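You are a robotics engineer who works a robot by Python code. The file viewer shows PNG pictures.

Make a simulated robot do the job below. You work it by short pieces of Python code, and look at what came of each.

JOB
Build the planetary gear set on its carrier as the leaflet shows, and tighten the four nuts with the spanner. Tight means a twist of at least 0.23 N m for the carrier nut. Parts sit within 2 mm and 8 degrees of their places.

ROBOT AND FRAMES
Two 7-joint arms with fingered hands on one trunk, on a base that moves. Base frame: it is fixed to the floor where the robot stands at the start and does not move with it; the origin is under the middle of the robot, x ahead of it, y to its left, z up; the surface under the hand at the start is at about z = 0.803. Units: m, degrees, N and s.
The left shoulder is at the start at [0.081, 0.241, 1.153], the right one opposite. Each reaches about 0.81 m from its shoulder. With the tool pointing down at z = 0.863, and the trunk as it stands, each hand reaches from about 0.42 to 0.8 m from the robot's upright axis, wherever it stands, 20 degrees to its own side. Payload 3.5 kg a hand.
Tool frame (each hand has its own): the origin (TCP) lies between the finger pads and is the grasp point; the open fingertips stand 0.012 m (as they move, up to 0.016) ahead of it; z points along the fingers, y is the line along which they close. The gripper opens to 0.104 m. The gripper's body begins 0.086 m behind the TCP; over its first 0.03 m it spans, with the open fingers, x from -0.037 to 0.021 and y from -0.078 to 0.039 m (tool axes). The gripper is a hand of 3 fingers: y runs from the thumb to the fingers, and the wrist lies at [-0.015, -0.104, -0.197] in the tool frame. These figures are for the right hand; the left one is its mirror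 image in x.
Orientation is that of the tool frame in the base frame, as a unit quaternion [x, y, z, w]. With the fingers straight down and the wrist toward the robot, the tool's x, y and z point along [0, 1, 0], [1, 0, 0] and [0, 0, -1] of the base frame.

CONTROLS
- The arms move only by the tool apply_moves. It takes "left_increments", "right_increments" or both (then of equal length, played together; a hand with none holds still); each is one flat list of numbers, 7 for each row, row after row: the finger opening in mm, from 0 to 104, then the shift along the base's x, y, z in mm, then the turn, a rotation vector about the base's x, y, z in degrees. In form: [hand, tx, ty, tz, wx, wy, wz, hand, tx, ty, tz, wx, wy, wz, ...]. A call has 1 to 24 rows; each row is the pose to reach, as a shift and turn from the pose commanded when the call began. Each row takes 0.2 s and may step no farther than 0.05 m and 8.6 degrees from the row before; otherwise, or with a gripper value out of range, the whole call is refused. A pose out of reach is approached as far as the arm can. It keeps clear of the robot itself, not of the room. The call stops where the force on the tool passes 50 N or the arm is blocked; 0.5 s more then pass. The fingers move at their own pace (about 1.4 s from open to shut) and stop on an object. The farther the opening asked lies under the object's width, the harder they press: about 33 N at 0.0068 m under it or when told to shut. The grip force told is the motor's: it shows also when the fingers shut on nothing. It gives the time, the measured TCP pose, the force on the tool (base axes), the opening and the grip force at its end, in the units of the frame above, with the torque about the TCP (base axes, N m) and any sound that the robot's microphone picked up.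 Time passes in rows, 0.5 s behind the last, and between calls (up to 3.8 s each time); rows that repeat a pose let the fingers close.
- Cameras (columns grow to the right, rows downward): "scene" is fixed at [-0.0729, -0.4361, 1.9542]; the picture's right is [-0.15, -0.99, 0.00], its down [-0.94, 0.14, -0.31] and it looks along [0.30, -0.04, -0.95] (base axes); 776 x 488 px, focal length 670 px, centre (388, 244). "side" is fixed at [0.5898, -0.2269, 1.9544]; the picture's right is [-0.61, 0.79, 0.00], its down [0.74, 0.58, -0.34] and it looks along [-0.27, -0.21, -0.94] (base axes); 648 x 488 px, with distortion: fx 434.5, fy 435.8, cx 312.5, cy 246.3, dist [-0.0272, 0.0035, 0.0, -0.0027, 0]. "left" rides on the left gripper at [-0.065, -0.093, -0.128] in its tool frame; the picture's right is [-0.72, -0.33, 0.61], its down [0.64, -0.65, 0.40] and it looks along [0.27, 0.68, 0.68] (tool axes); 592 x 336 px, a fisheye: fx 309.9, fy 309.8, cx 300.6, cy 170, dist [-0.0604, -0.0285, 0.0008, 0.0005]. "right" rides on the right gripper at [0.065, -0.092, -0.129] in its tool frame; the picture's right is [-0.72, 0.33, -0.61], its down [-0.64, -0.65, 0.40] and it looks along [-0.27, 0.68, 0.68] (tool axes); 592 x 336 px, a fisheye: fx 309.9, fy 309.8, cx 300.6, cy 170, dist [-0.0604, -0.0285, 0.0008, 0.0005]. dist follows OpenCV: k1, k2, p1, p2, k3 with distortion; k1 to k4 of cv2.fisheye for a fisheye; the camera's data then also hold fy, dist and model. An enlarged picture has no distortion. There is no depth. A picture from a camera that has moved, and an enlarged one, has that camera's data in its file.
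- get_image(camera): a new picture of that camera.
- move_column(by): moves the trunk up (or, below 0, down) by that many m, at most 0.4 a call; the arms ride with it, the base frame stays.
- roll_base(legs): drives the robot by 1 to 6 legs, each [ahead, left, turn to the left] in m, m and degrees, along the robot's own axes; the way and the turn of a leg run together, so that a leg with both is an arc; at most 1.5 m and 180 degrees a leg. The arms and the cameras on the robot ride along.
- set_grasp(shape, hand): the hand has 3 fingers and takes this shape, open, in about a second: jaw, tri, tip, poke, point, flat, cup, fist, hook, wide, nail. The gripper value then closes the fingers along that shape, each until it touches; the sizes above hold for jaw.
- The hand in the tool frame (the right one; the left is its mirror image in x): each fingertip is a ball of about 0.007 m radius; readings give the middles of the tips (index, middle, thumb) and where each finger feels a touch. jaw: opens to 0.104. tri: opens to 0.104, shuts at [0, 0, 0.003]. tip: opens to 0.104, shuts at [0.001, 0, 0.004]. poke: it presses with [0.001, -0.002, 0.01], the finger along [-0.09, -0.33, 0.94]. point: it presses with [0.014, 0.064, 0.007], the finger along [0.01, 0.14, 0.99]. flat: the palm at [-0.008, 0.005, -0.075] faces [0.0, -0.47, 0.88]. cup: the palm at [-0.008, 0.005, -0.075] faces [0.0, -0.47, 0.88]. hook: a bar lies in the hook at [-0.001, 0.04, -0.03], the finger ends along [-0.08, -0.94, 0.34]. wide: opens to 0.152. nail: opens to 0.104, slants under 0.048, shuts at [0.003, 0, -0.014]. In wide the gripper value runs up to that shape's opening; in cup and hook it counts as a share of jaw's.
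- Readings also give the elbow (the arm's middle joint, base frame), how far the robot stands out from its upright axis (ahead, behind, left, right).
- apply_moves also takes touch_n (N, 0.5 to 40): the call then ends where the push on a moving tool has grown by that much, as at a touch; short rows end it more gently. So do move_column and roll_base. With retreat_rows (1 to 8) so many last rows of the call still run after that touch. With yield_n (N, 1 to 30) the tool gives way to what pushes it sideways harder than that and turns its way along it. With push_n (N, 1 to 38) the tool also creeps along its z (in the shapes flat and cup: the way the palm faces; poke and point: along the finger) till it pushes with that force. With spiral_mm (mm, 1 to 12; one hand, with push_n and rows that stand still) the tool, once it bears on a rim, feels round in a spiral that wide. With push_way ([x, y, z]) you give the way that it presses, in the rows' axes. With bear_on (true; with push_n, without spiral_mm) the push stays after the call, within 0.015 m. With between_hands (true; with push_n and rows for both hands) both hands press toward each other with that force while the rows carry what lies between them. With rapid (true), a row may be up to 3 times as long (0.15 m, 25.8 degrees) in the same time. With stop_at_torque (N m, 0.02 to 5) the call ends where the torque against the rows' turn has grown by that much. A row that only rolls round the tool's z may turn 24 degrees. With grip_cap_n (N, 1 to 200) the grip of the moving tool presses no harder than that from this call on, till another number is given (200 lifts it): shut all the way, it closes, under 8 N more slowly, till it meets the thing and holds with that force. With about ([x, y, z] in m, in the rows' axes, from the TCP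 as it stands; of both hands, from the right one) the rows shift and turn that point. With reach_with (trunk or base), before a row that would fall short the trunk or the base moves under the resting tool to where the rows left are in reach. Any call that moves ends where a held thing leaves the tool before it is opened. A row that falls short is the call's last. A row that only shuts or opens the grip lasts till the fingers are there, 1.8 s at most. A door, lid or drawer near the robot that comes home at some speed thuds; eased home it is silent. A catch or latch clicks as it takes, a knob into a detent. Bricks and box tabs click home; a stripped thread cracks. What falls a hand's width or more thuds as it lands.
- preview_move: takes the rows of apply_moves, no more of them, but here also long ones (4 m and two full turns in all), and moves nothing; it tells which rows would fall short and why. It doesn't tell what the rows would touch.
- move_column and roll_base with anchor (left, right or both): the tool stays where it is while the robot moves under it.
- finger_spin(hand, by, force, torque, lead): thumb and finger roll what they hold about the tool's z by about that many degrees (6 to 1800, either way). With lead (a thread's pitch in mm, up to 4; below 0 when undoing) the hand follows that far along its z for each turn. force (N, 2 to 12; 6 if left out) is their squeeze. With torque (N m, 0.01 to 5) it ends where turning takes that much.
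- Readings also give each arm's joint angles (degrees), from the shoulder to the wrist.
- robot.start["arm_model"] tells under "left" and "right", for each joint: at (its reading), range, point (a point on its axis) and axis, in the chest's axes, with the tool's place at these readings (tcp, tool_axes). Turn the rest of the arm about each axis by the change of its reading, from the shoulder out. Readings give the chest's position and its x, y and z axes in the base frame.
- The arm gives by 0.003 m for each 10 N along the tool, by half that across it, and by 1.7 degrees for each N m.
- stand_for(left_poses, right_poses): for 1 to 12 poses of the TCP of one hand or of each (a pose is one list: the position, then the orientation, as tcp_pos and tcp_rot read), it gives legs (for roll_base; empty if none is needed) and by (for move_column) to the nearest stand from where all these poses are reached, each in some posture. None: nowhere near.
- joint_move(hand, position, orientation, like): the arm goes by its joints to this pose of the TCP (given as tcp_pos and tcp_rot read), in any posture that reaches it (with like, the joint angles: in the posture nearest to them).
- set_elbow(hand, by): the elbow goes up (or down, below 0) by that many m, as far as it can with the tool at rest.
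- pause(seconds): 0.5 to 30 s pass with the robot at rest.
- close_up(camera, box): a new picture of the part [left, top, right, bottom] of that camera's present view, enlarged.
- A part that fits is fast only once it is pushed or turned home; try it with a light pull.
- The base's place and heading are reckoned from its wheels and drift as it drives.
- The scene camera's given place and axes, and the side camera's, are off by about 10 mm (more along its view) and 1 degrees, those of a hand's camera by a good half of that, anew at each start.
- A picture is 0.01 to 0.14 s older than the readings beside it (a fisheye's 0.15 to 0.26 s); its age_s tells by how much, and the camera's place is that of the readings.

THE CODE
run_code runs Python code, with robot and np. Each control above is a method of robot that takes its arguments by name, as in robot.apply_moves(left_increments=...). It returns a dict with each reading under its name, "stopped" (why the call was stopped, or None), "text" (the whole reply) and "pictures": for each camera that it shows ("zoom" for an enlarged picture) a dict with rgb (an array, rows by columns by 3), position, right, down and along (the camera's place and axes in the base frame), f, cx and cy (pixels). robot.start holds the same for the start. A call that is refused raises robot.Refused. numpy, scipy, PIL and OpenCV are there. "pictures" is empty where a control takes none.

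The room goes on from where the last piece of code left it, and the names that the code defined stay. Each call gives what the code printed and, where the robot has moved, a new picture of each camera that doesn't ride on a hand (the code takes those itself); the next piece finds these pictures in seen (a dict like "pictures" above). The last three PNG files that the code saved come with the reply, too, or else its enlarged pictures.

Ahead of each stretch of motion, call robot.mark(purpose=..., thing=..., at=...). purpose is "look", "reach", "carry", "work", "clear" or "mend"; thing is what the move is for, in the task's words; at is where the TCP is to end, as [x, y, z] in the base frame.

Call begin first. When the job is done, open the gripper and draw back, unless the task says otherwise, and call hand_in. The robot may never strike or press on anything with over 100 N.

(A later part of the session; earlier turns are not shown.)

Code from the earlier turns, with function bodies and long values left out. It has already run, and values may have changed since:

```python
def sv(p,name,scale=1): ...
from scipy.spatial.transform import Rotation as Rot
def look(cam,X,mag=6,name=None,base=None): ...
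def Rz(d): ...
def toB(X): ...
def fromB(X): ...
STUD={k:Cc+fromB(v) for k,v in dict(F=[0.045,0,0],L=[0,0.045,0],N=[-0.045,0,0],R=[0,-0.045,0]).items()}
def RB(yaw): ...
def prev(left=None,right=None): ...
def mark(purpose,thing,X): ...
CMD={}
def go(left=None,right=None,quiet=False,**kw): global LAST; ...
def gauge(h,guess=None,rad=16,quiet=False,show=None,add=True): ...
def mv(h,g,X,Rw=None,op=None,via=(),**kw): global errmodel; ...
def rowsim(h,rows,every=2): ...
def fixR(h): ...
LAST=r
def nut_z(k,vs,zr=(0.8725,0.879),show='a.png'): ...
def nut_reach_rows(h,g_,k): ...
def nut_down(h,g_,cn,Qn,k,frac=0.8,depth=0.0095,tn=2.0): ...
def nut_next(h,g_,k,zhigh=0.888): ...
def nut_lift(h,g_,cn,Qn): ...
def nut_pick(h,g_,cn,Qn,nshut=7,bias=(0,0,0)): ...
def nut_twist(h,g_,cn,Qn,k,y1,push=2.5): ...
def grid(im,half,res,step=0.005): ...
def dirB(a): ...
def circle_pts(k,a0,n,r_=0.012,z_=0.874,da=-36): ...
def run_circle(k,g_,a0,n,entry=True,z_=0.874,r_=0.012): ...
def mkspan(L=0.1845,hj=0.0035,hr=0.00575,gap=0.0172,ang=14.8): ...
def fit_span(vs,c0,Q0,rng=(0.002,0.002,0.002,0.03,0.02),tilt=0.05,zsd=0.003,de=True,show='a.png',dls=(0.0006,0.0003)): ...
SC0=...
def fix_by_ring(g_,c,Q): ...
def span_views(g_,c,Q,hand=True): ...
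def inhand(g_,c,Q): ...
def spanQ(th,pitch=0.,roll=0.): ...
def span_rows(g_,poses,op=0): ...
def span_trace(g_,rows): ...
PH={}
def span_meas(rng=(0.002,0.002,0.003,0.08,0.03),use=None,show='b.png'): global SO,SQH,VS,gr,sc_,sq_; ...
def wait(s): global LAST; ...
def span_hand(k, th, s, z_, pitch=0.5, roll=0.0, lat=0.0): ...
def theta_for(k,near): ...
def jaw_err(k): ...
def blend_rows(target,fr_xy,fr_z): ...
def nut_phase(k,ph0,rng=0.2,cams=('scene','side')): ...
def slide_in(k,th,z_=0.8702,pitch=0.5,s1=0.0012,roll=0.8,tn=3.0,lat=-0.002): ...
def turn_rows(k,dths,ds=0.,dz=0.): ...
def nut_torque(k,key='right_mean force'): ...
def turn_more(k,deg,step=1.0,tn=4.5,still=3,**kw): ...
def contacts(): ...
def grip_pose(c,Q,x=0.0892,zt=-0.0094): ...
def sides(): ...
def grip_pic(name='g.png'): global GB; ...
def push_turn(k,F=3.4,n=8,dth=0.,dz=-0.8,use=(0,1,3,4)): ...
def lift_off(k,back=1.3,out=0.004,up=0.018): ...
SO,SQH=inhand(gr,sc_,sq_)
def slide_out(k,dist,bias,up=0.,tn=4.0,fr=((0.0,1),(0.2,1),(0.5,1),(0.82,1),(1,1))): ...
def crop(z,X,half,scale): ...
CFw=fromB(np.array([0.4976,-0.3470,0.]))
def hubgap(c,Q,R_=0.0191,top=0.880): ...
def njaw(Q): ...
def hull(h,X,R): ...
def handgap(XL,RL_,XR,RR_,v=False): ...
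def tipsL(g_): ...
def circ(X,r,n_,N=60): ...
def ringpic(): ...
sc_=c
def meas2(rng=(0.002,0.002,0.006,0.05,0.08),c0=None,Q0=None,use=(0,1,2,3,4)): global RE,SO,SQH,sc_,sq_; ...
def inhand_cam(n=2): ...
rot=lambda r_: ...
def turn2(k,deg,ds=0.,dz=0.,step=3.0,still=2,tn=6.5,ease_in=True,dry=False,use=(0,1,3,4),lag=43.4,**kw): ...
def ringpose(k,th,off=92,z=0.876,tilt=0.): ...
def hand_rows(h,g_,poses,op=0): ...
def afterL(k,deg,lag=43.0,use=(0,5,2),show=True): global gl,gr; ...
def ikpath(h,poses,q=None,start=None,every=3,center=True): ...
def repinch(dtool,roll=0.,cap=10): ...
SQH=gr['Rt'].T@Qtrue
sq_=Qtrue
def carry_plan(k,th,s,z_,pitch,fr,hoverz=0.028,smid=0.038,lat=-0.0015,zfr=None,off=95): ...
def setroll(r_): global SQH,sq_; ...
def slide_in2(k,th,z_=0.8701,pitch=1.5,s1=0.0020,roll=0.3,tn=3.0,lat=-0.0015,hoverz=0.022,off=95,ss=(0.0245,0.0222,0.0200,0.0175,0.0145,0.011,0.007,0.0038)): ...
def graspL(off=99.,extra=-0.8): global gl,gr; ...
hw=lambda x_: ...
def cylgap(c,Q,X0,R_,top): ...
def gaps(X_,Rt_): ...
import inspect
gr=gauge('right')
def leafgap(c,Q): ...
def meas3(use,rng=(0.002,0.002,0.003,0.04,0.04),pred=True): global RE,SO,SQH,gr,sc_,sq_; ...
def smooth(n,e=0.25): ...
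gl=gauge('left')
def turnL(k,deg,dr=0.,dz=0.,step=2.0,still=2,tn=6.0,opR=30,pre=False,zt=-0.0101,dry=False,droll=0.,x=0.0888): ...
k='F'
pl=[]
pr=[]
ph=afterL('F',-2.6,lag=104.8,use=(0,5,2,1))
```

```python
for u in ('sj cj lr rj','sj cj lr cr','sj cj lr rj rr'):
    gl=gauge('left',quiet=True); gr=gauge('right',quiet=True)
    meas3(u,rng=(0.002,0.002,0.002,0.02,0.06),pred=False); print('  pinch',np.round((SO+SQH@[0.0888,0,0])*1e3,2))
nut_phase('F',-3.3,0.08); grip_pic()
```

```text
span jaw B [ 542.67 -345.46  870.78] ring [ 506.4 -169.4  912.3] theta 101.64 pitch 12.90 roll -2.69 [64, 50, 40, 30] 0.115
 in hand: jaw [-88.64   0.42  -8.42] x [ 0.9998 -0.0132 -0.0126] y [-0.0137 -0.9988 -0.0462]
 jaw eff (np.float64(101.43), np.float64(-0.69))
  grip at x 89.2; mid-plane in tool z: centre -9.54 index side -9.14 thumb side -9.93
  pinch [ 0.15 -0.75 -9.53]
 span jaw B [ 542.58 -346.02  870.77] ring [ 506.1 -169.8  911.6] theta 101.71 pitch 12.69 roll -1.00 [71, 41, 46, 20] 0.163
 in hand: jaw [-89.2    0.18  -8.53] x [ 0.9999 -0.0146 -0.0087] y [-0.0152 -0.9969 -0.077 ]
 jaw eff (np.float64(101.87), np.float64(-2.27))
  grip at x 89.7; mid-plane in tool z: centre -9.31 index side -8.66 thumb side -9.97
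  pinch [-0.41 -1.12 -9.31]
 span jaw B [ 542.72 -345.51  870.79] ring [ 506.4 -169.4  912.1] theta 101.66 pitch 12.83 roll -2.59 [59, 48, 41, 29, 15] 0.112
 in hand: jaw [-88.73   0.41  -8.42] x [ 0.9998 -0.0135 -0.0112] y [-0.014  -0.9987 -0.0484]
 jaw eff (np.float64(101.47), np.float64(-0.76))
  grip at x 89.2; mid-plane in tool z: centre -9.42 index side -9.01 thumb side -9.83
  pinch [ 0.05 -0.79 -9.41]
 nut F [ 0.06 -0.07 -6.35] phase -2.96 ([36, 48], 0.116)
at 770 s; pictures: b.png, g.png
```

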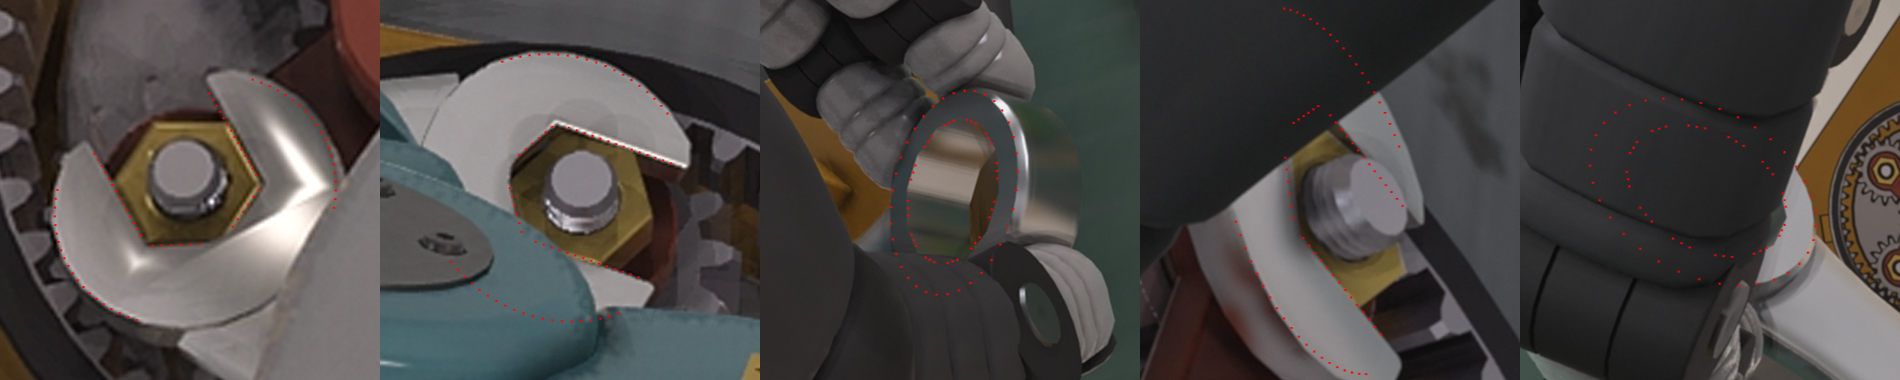

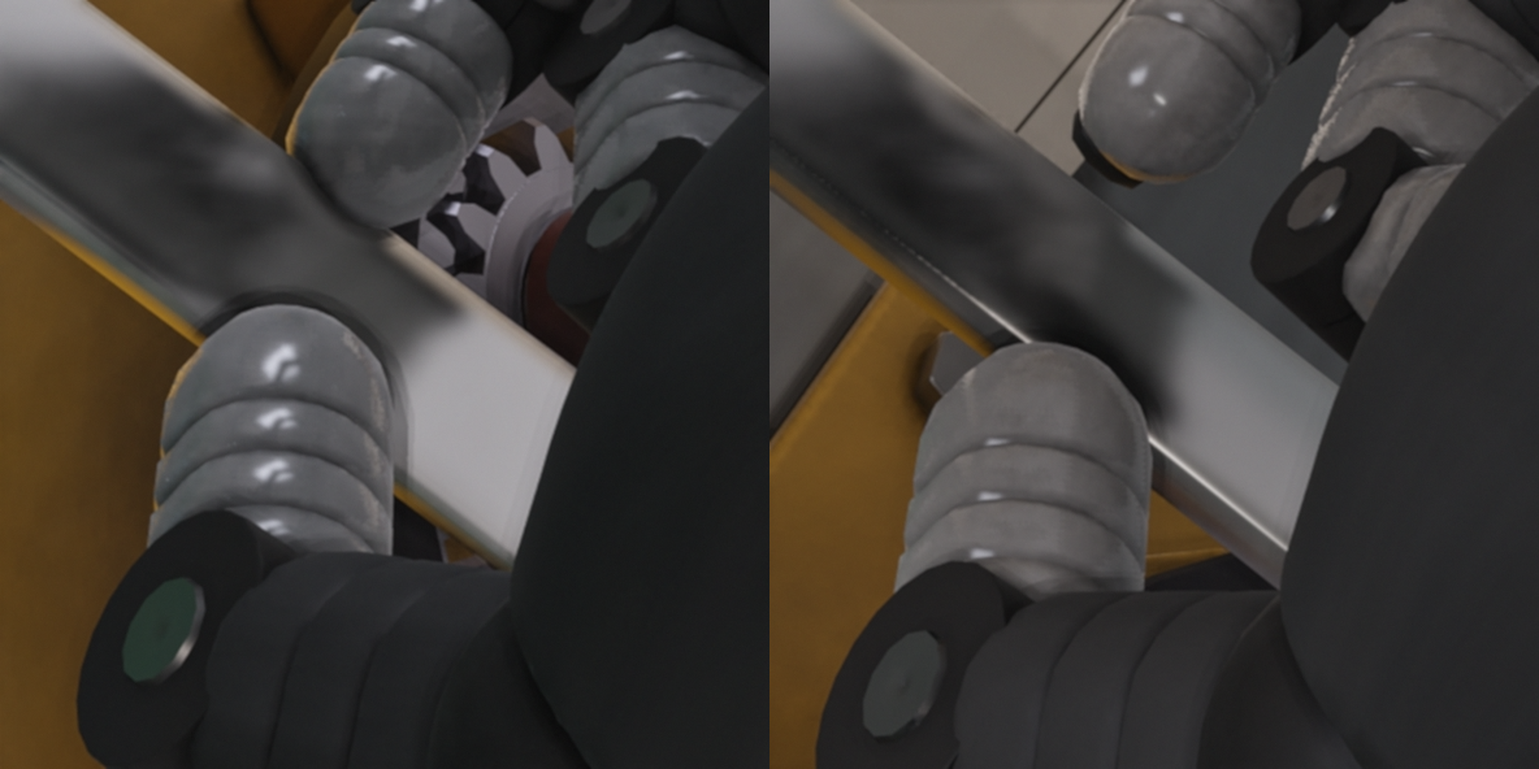

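```python
d=gr['Rt']@np.array([0.3,0.3,1.1])
mark('reach','spanner',gr['tcp']+d/1e3); go(right=[[17,*d,0,0,0]]); contacts()
gl=gauge('left',quiet=True); gr=gauge('right')
meas3('sj cj lr rj',rng=(0.002,0.002,0.002,0.02,0.06),pred=False); print('  pinch',np.round((SO+SQH@[0.0888,0,0])*1e3,2)); grip_pic()
```

```text
read-cmd [ 0.1 -1.  -0.2]
right t=770.3 B=[ 526.5 -258.   880.3] yaw=9.7 tilt=[13. -3.] F=[-0.5 -0.3  1.4] T=[-0.    0.01 -0.03] open=16.5 gf=0.0 q=[81.4, 7.0, -86.8, 94.3, 31.8, -73.6, 86.7]
  > left_touch: [[-0.005, 0.0114, 0.0042], [0.0068, 0.0129, 0.0029], [-0.0008, -0.0119, 0.0032]]
  > right_touch: [[0.0031, 0.0092, -0.0107], -, [0.0027, -0.0085, -0.0125]]
  > right joints allow a turn about the tool's z of: [80.0, -50.0]
  tips [[2.5, 14.3, -13.8], [3.2, -15.1, -16.2]] touch [[3.1, 9.2, -10.7], None, [2.7, -8.5, -12.5]]
 gauge {'scene': 4, 'side': 4} rms px 0.2 TRUE [ 526.37 -257.74  880.13] yaw 9.68 | -read [ 0.8 -6.1 -3.8] -fk [ 0.5 -5.  -3.9] -cmd [ 0.9 -7.  -4. ]
 span jaw B [ 542.89 -345.42  871.03] ring [ 506.3 -169.3  911.9] theta 101.72 pitch 12.69 roll -3.70 [64, 57, 33, 47] 0.14
 in hand: jaw [-89.1    0.73 -10.21] x [ 0.9999 -0.0148 -0.0089] y [-0.0151 -0.9995 -0.0288]
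 jaw eff (np.float64(101.28), np.float64(0.34))
  grip at x 89.6; mid-plane in tool z: centre -11.00 index side -10.76 thumb side -11.25
  pinch [ -0.31  -0.59 -11.  ]
at 770 s; pictures: scene, side, b.png, g.png
```

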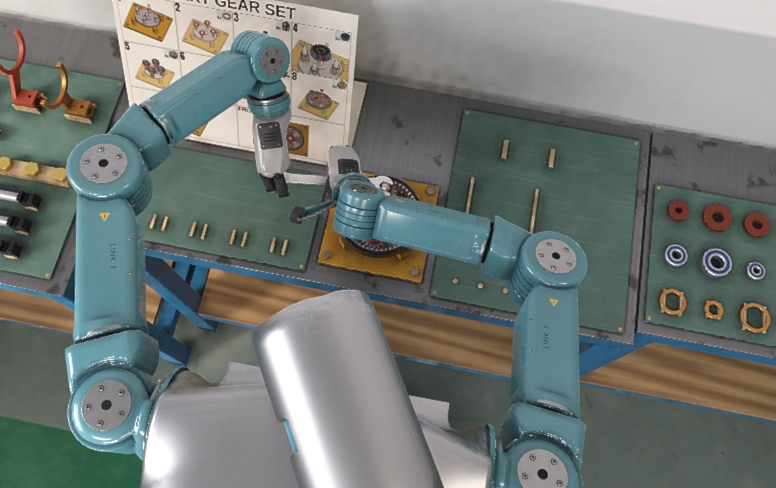

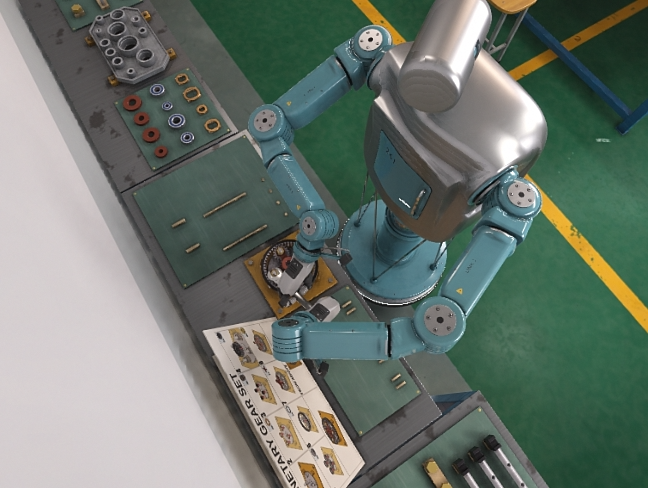

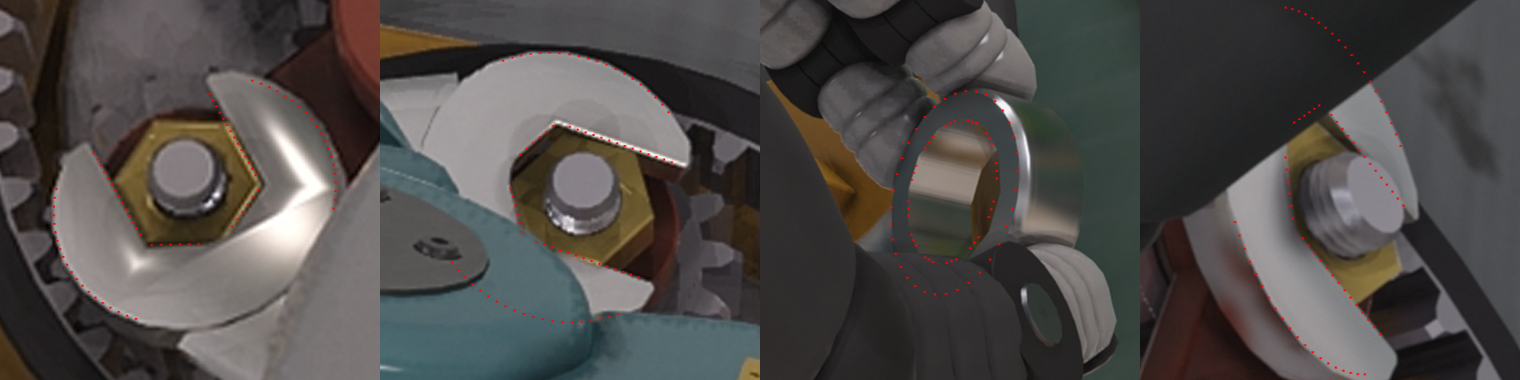

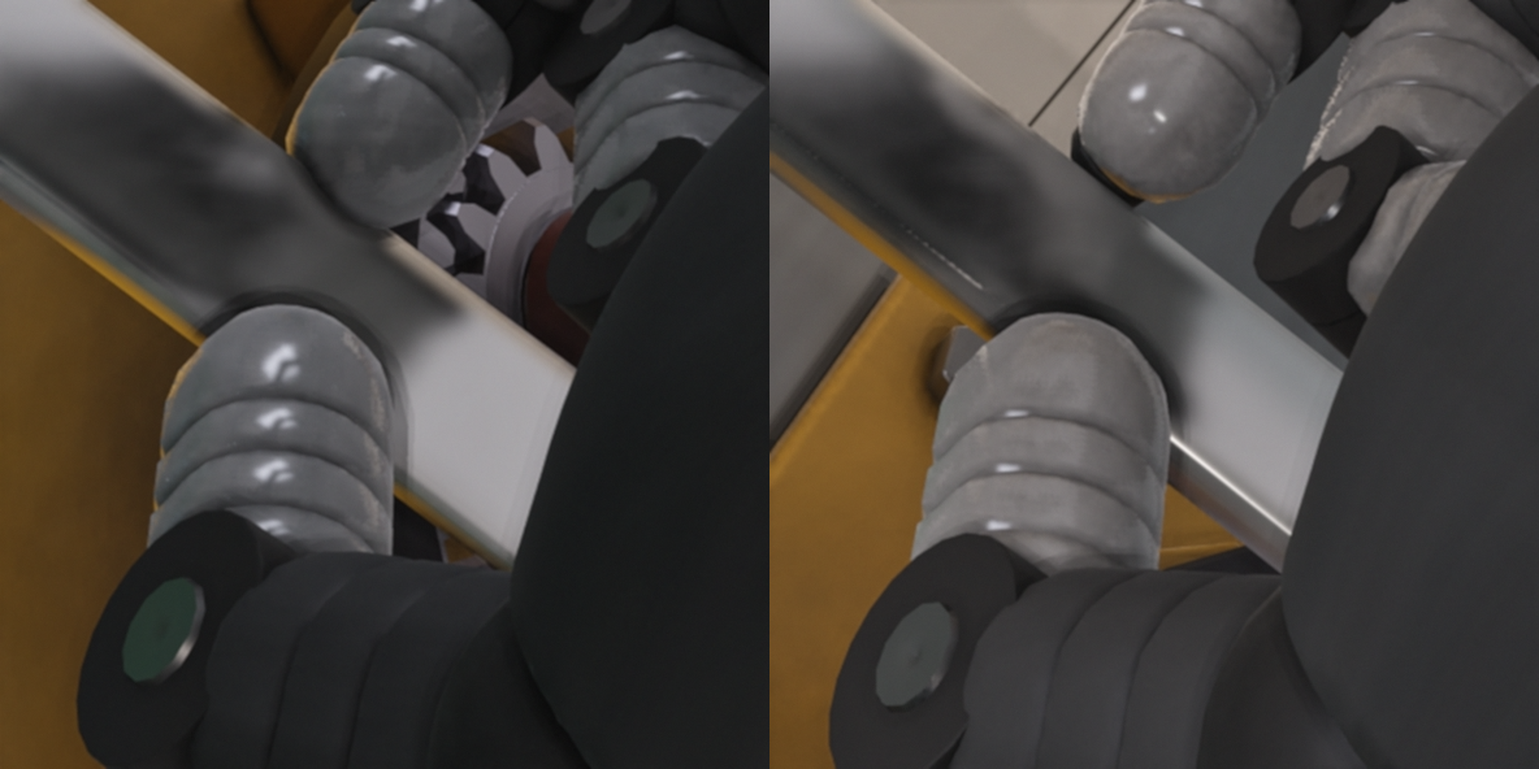

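```python
d=gr['Rt']@np.array([0,0.3,-0.55])
mark('reach','spanner',gr['tcp']+d/1e3); go(right=[[17,*d,0,0,0],[0,*d,0,0,0]],grip_cap_n=10); contacts()
gl=gauge('left',quiet=True); gr=gauge('right')
meas3('sj cj lr rj',rng=(0.002,0.002,0.002,0.02,0.06),pred=False); jaw_err('F'); print('  pinch',np.round((SO+SQH@[0.0888,0,0])*1e3,2)); grip_pic()
```

```text
read-cmd [ 0.3 -1.   1. ]
right t=771.7 B=[ 526.9 -258.1  882. ] yaw=9.7 tilt=[13.1 -3. ] F=[-0.1 -0.  -0.3] T=[-0.01  0.04  0.01] open=12.2 gf=9.4 q=[81.6, 7.0, -86.7, 94.4, 32.0, -73.7, 86.6]
  > left_touch: [[-0.0045, 0.0114, 0.0049], [0.0064, 0.0126, 0.0027], [-0.0007, -0.0131, 0.0028]]
  > right_touch: [[-0.0013, 0.0078, -0.0074], -, [0.0017, -0.0101, -0.0091]]
  > right joints allow a turn about the tool's z of: [80.0, -50.0]
  tips [[3.0, 13.3, -13.5], [3.1, -15.0, -14.5]] touch [[-1.3, 7.8, -7.4], None, [1.7, -10.1, -9.1]]
 gauge {'scene': 4, 'side': 4} rms px 0.19 TRUE [ 526.59 -258.    881.85] yaw 9.72 | -read [ 0.5 -6.2 -3.8] -fk [ 0.7 -5.5 -4. ] -cmd [ 0.8 -7.2 -2.8]
 span jaw B [ 542.64 -346.26  870.92] ring [ 505.8 -169.9  910.8] theta 101.81 pitch 12.39 roll -3.04 [64, 38, 37, 49] 0.123
 in hand: jaw [-89.96  -0.07  -8.63] x [ 0.9999 -0.016  -0.0032] y [-0.0161 -0.999  -0.0415]
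 jaw eff (np.float64(101.52), np.float64(-0.23))
  grip at x 90.5; mid-plane in tool z: centre -8.92 index side -8.56 thumb side -9.27
  jaw vs F: theta 101.81 short 1.07 lat 0.09 z 870.92
  pinch [-1.18 -1.49 -8.91]
at 772 s; pictures: scene, side, b.png, g.png
```

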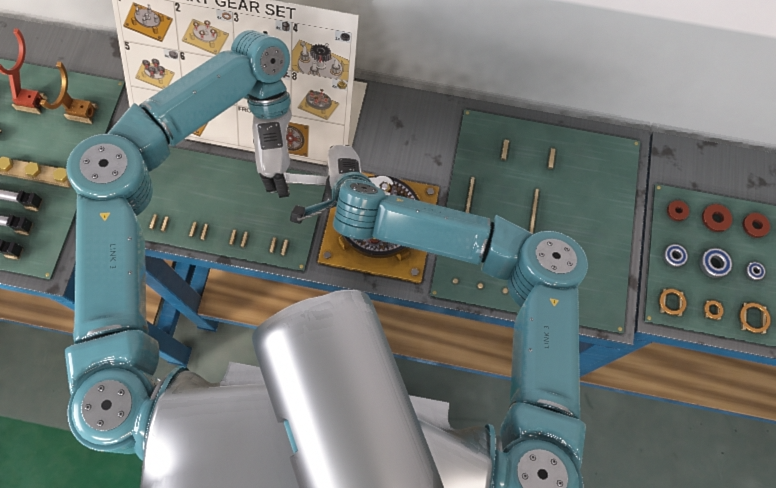

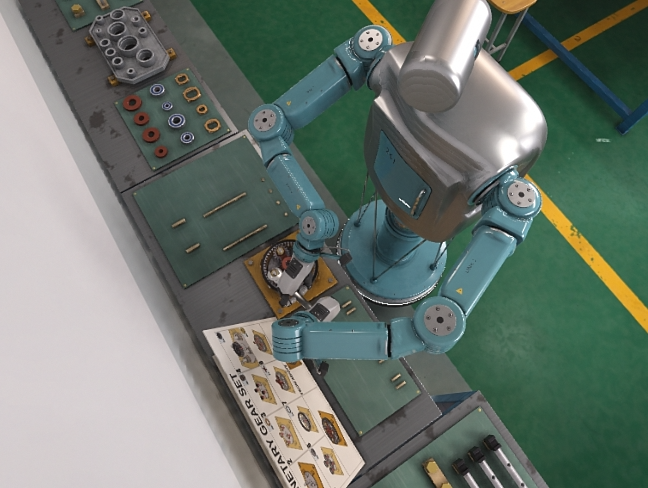

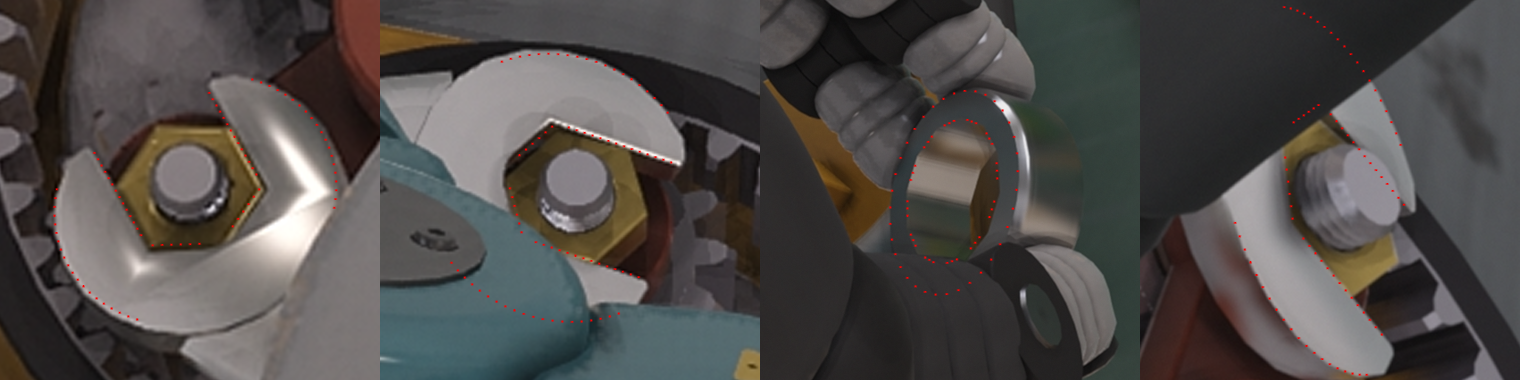

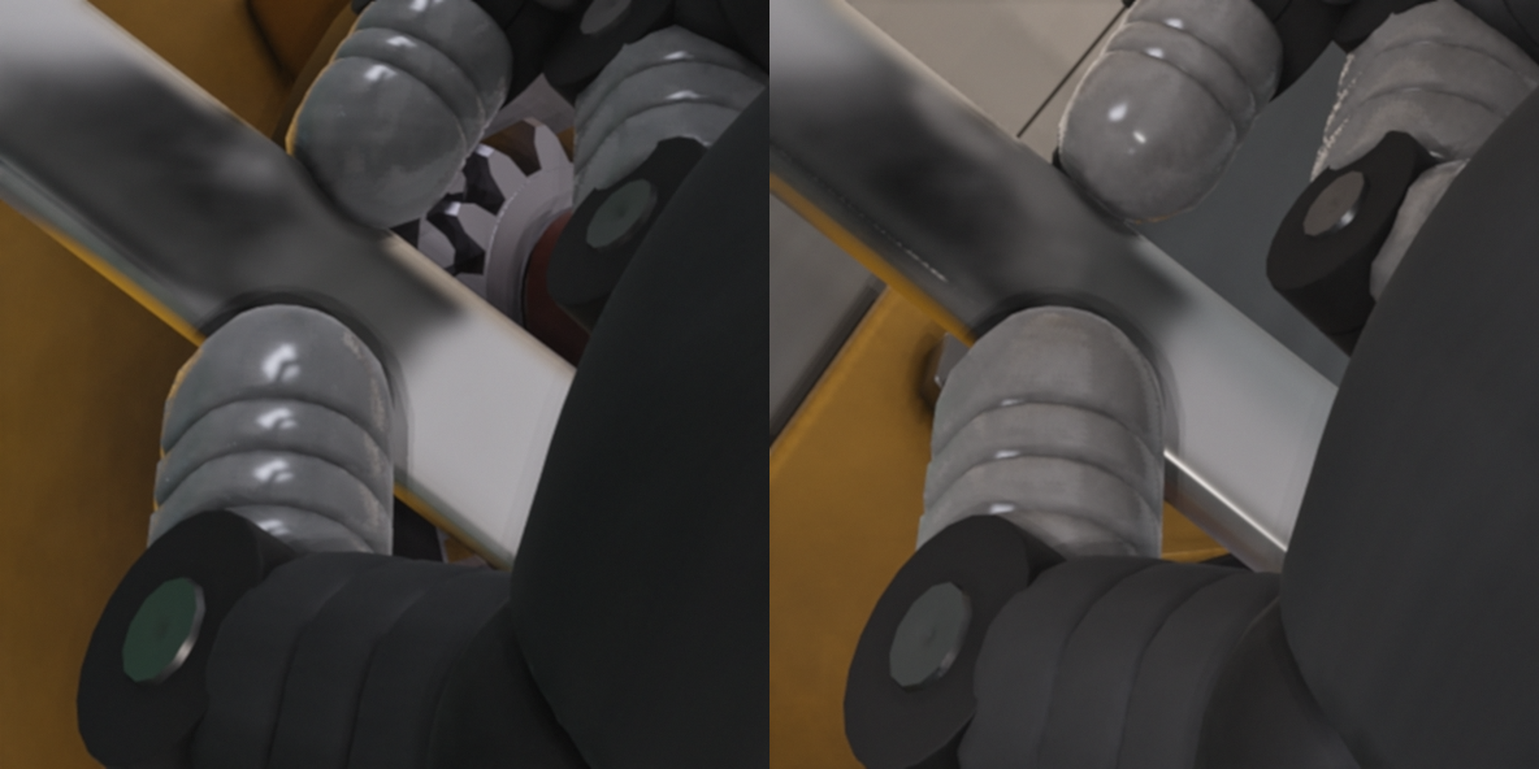

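```python
p0=gl['tcp']; b0=toB(p0)
via=[(p0+[0,0,0.003],CMD['left'][1],42),(p0+[0,0,0.024],CMD['left'][1],42),(fromB(b0+[-0.012,0.04,0.04]),RB(-148),42)]
rows=mv('left',gl,fromB(np.array([0.43,-0.024,0.96])),-45.,42,via=via)
rows2=np.vstack([[42,0,0,0,0,0,0],[42,0,0.3,7,0,0,0],rows])
gp=[handgap(gl['tcp']+r_[1:4]/1e3,Rot.from_rotvec(np.radians(r_[4:])).as_matrix()@gl['Rt'],gr['tcp'],gr['Rt']) for r_ in rows2]
print(gp); print(np.round(rows2[:5],1))
if min(gp)>8:
    mark('clear','spanner',fromB(np.array([0.43,-0.024,0.96]))); go(left=rows2); contacts(); print(LAST['right_wrist_force'],LAST['right_finger_force'],LAST['right_opening'])
    meas3('sj cj rj sr cr rr',rng=(0.002,0.002,0.003,0.05,0.04)); jaw_err('F'); print('aligned',nut_phase('F',-3.2,0.08)+104.8); grip_pic()
```

```text
[32, 31, 32, 42, 50, 58, 66, 74, 81, 87, 91, 96, 102, 109, 117, 127, 134, 137, 138]
[[42.   0.   0.   0.   0.   0.   0. ]
 [42.   0.   0.3  7.   0.   0.   0. ]
 [42.   0.1  2.1 19.8  0.  -0.   0.6]
 [42.   1.2 26.8 34.1  0.  -0.1  7.9]
 [42.   0.2 42.2 37.9  0.1 -0.1 16.1]]
  read-cmd [1.1 0.1 1.4]
left t=777.0 B=[432.3 -24.2 960.4] yaw=-44.9 tilt=[-0.1  0.2] F=[-1.  -0.2 -0.7] T=[-0.   -0.02  0.  ] open=38.3 gf=0.1 q=[108.8, 88.7, -97.8, 119.6, 101.9, -55.6, -18.4]
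  > right_touch: [[0.0008, 0.0076, -0.0069], -, [-0.0004, -0.0098, -0.0071]]
  > left joints allow a turn about the tool's z of: [170.0, -160.0]
  tips [[3.8, 12.8, -12.7], [3.1, -15.0, -14.5]] touch [[0.8, 7.6, -6.9], None, [-0.4, -9.8, -7.1]]
[0.3, -0.1, 0.1] 10.2 0.0111
 gauge {'scene': 4, 'side': 4} rms px 0.2 TRUE [ 526.52 -257.9   881.22] yaw 9.7 | -read [ 0.8 -5.8 -4. ] -fk [ 0.7 -5.5 -3.8] -cmd [ 0.8 -7.1 -3.4]
 span jaw B [ 542.67 -345.15  871.85] ring [ 506.1 -167.9  907.8] theta 101.64 pitch 11.15 roll -6.91 [58, 58, 50, 70, 58, 48] 0.132
 in hand: jaw [-88.67   0.38  -9.94] x [ 0.9997 -0.0158  0.0195] y [-0.0164 -0.9995  0.0287]
 jaw eff (np.float64(100.55), np.float64(3.84))
  grip at x 89.2; mid-plane in tool z: centre -8.20 index side -8.44 thumb side -7.96
  jaw vs F: theta 101.64 short 2.18 lat 0.05 z 871.85
 nut F [ 0.01 -0.01 -6.46] phase -3.72 ([33, 51], 0.056)
aligned 101.07852218628551
at 777 s; pictures: scene, side, g.png
```

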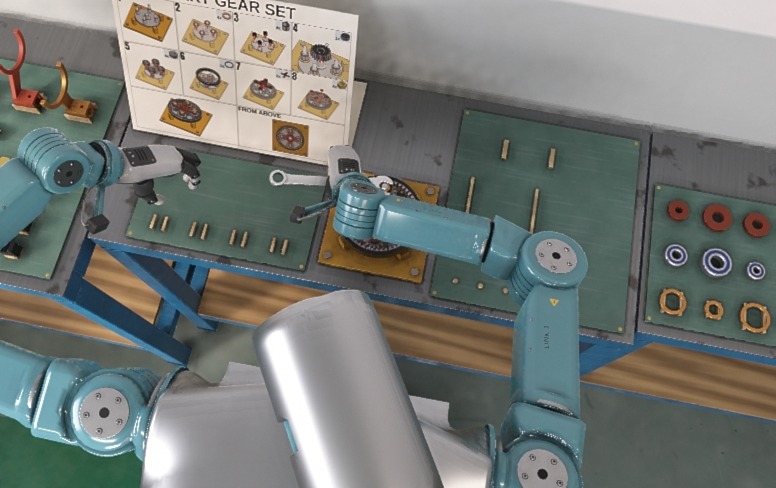

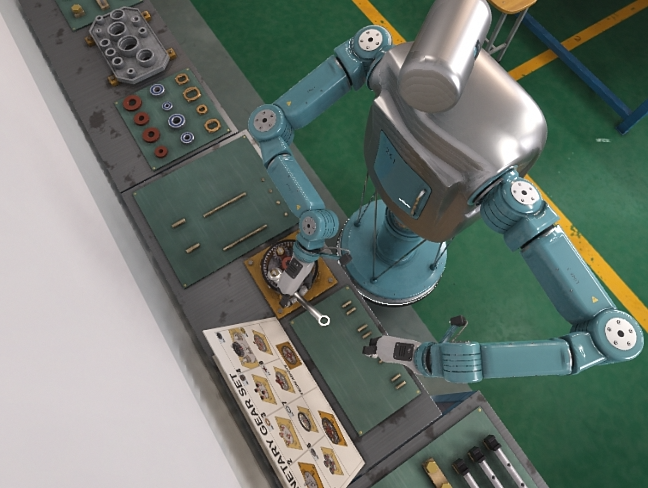

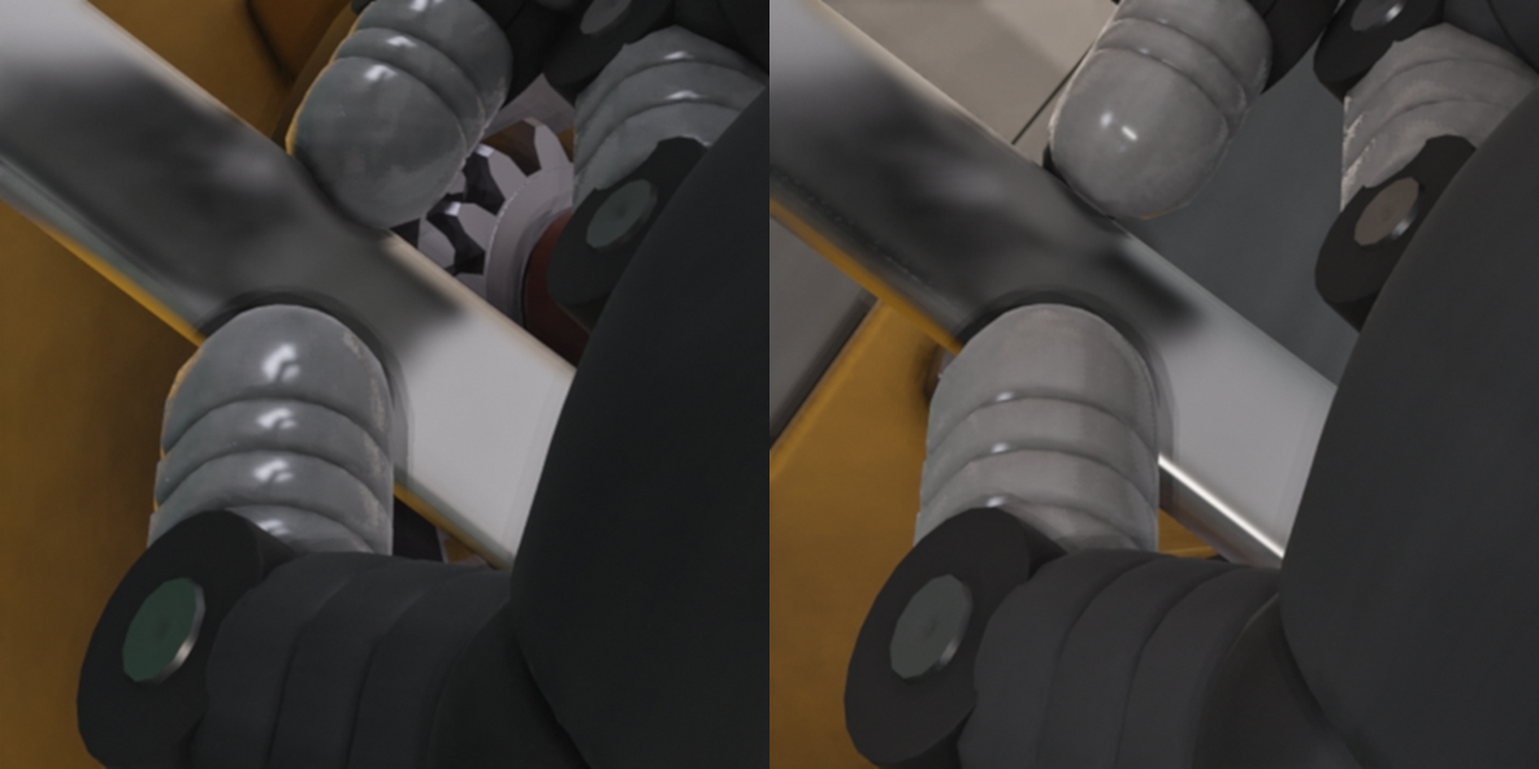

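```python
def span_pose(c,Q):
    Rt_=Q@SQH.T; return c-Rt_@SO,Rt_
Qc=sq_@Rot.from_euler('x',3.0,degrees=True).as_matrix(); print(njaw(Qc))
out=Qc@np.array([0.967,-0.255,0])
ds=[(0.0002,0,0.6),(0.0012,0,1),(0.0045,0,1),(0.009,0.0003,1),(0.0135,0.0012,1),(0.0175,0.003,1),(0.020,0.0055,1),(0.021,0.007,1)]
poses=[span_pose(sc_+out*s_+np.array([0,0,z_]),sq_@Rot.from_euler('x',3.0*f,degrees=True).as_matrix()) for s_,z_,f in ds]
print([gaps(*p_) for p_ in poses[::2]])
mark('clear','spanner',poses[-1][0]); go(right=span_rows(gr,poses),touch_n=3.0); contacts()
if LAST['stopped']: fixR('right')
meas3('sj cj rj sr cr rr',rng=(0.003,0.003,0.005,0.06,0.06)); jaw_err('F'); nut_phase('F',-3.5,0.08); grip_pic()
```

```text
(np.float64(101.17), np.float64(1.01))
[(20.6, 16.5, 7.7), (21.4, 17.3, 8.5), (23.1, 19.3, 11.5), (24.8, 22.2, 14.5)]
  read-cmd [ 1.  -0.7  0.3]
right t=779.1 B=[ 528.4 -237.3  892.6] yaw=10.2 tilt=[12.6 -0.2] F=[ 0.1 -0.1 -0.8] T=[0.   0.   0.01] open=11.1 gf=9.8 q=[83.8, 2.7, -85.6, 88.7, 37.4, -73.7, 84.1]
  > right_touch: [[0.0002, 0.0078, -0.0064], -, [-0.0006, -0.0099, -0.0072]]
  > right joints allow a turn about the tool's z of: [60.0, -110.0]
  tips [[3.8, 12.8, -12.7], [3.1, -15.0, -14.5]] touch [[0.2, 7.8, -6.4], None, [-0.6, -9.9, -7.2]]
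 gauge {'scene': 3, 'side': 4} rms px 0.2 TRUE [ 527.83 -237.09  892.58] yaw 10.24 | -read [ 0.3 -6.  -3.6] -fk [ 0.6 -5.1 -3.9] -cmd [ 1.3 -6.7 -3.3]
 span jaw B [ 543.43 -324.04  882.22] ring [ 508.6 -146.9  920.3] theta 101.12 pitch 11.84 roll -4.09 [69, 45, 54, 69, 57, 48] 0.131
 in hand: jaw [-88.5   -0.52  -8.85] x [ 0.9999 -0.0067  0.0076] y [-0.007  -0.9995  0.0303]
 jaw eff (np.float64(100.61), np.float64(0.94))
  grip at x 89.0; mid-plane in tool z: centre -8.17 index side -8.43 thumb side -7.91
  jaw vs F: theta 101.12 short 23.29 lat -0.56 z 882.22
 nut F [-0.13  0.19 -5.89] phase -3.02 ([16, 52], 0.087)
at 779 s; pictures: scene, side, g.png
```

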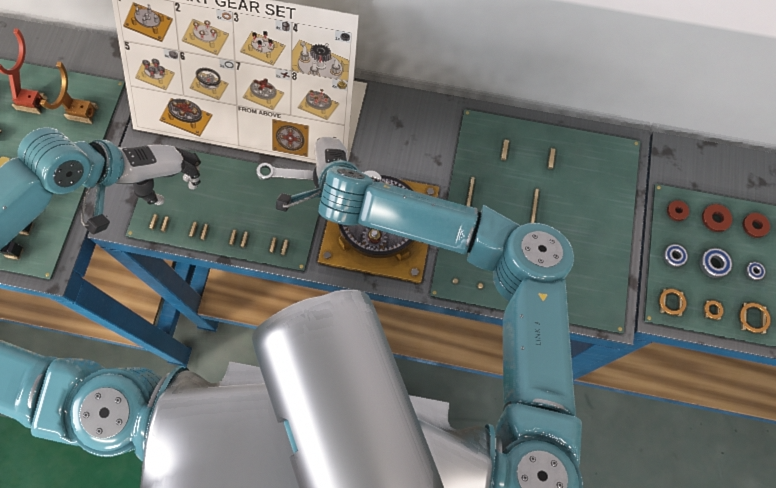

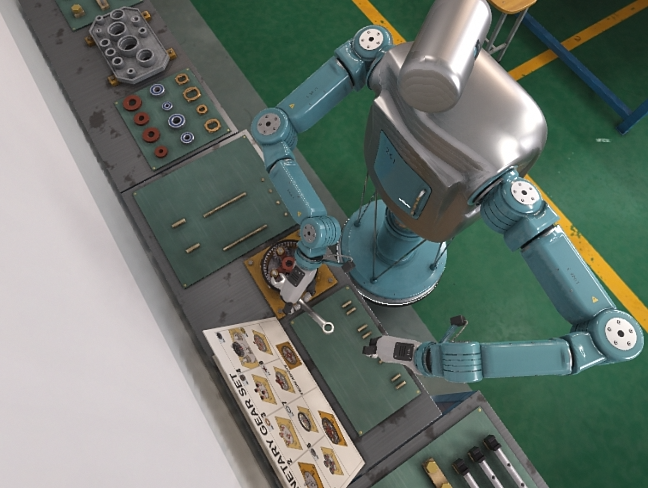

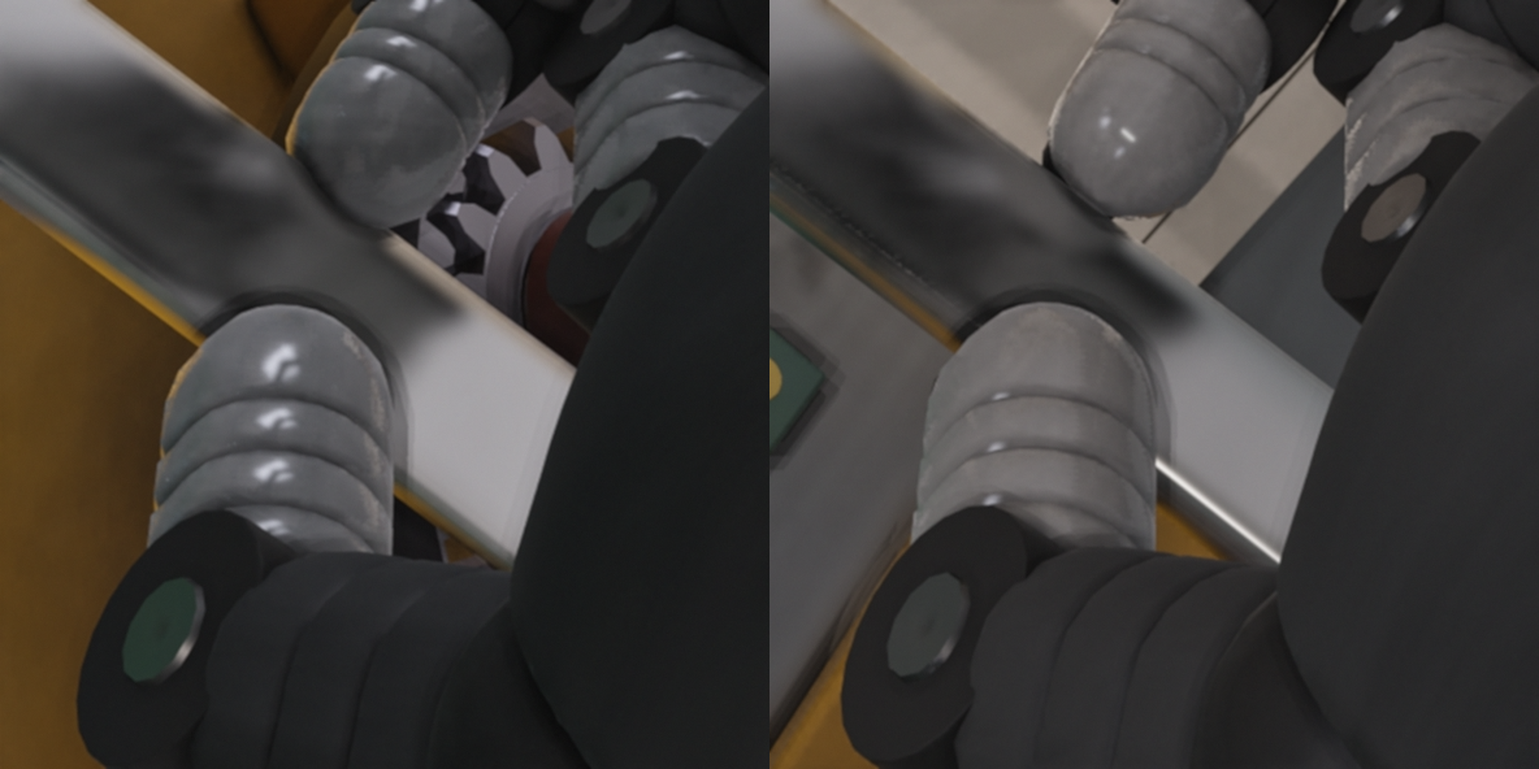

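```python
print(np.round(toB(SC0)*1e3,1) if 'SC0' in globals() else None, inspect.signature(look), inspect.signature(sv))
c_rest=fromB(np.array([0.6928,-0.6879,0.8140])); Q_rest=spanQ(90.,0,0)
import cv2
ims=[]
for cm in ('scene','side'):
    row=[]
    for v_ in (-0.551,-0.640):
        z=look(cm,fromB(np.array([0.6928,v_,0.811]))); im=z['rgb'] if isinstance(z,dict) else z[0]['rgb'] if isinstance(z,(tuple,list)) else z
        im=cv2.resize(np.ascontiguousarray(im),(380,380)); cv2.drawMarker(im,(190,190),(255,0,0),cv2.MARKER_CROSS,16,1); row.append(im)
    ims+=row
sv(np.hstack(ims),'a.png',1)
m0=sc_+sq_@[0.089,0,0]; m1=c_rest+Q_rest@[0.089,0,0]+[0,0,0.006]; rv=Rot.from_matrix(Q_rest@sq_.T).as_rotvec()
fr=smooth(18,0.3); pr=[]
for i,f in enumerate(fr):
    a=min(1,(i+1)/7); a=a*a*(3-2*a); lev=Rot.from_matrix(spanQ(101.1,0,0)@sq_.T).as_rotvec()
    Q=Rz(-11.1*f)@Rot.from_rotvec(lev*a).as_matrix()@sq_
    g=np.clip((f-0.5)/0.5,0,1); g=g**1.5
    m=m0+(m1-m0)*f; m[2]=m0[2]+(m1[2]-m0[2])*g
    c=m-Q@[0.089,0,0]; pr.append(span_pose(c,Q)); e_=toB(c+Q@[0.1845,0,0])
    print(round(f,2),'jaw',np.round(toB(c)*1e3),'ring',np.round(e_*1e3),'studF',cylgap(c,Q,STUD['F'],0.005,0.8793),'gear',cylgap(c,Q,CFw,0.078,0.8566),'leaf',leafgap(c,Q) if e_[1]>-0.29 else '-')
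RC=span_rows(gr,pr); rowsim('right',RC,4); prev(right=RC)
```

```text
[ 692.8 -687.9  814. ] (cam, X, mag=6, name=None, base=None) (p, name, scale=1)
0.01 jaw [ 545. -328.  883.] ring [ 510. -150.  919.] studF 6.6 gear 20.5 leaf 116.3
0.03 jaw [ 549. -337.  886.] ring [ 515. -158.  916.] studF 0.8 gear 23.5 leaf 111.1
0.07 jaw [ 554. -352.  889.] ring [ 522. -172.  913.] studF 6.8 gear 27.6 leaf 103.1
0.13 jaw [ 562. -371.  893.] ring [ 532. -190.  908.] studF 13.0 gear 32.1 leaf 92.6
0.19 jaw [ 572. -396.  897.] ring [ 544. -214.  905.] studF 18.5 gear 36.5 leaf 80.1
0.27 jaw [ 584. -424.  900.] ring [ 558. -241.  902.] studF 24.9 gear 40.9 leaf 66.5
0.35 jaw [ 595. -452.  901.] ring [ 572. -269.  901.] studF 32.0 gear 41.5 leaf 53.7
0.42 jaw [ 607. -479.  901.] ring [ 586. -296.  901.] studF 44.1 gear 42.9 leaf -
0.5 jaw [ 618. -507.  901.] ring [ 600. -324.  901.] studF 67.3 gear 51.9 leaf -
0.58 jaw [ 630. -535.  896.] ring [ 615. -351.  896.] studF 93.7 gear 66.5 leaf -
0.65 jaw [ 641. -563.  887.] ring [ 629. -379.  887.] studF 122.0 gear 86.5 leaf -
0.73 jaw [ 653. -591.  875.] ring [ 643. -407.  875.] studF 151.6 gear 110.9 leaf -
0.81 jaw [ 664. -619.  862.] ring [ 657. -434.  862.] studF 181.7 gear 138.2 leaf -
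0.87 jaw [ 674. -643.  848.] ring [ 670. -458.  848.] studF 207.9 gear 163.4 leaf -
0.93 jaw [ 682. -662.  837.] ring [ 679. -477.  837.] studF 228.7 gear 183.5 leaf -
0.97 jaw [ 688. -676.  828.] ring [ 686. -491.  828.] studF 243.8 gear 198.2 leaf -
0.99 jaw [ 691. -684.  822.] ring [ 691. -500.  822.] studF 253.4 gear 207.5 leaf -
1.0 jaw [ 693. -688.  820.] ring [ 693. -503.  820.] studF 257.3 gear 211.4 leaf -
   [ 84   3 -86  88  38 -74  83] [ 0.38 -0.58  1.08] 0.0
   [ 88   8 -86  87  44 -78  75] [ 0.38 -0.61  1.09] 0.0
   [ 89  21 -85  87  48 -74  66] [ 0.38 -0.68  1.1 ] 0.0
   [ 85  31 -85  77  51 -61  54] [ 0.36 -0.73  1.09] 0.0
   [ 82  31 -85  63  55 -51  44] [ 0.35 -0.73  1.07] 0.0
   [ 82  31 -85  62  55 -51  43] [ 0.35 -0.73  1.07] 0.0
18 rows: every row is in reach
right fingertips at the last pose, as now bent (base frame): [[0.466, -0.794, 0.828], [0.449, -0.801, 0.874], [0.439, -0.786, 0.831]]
at 779 s; pictures: scene, side, a.png
```

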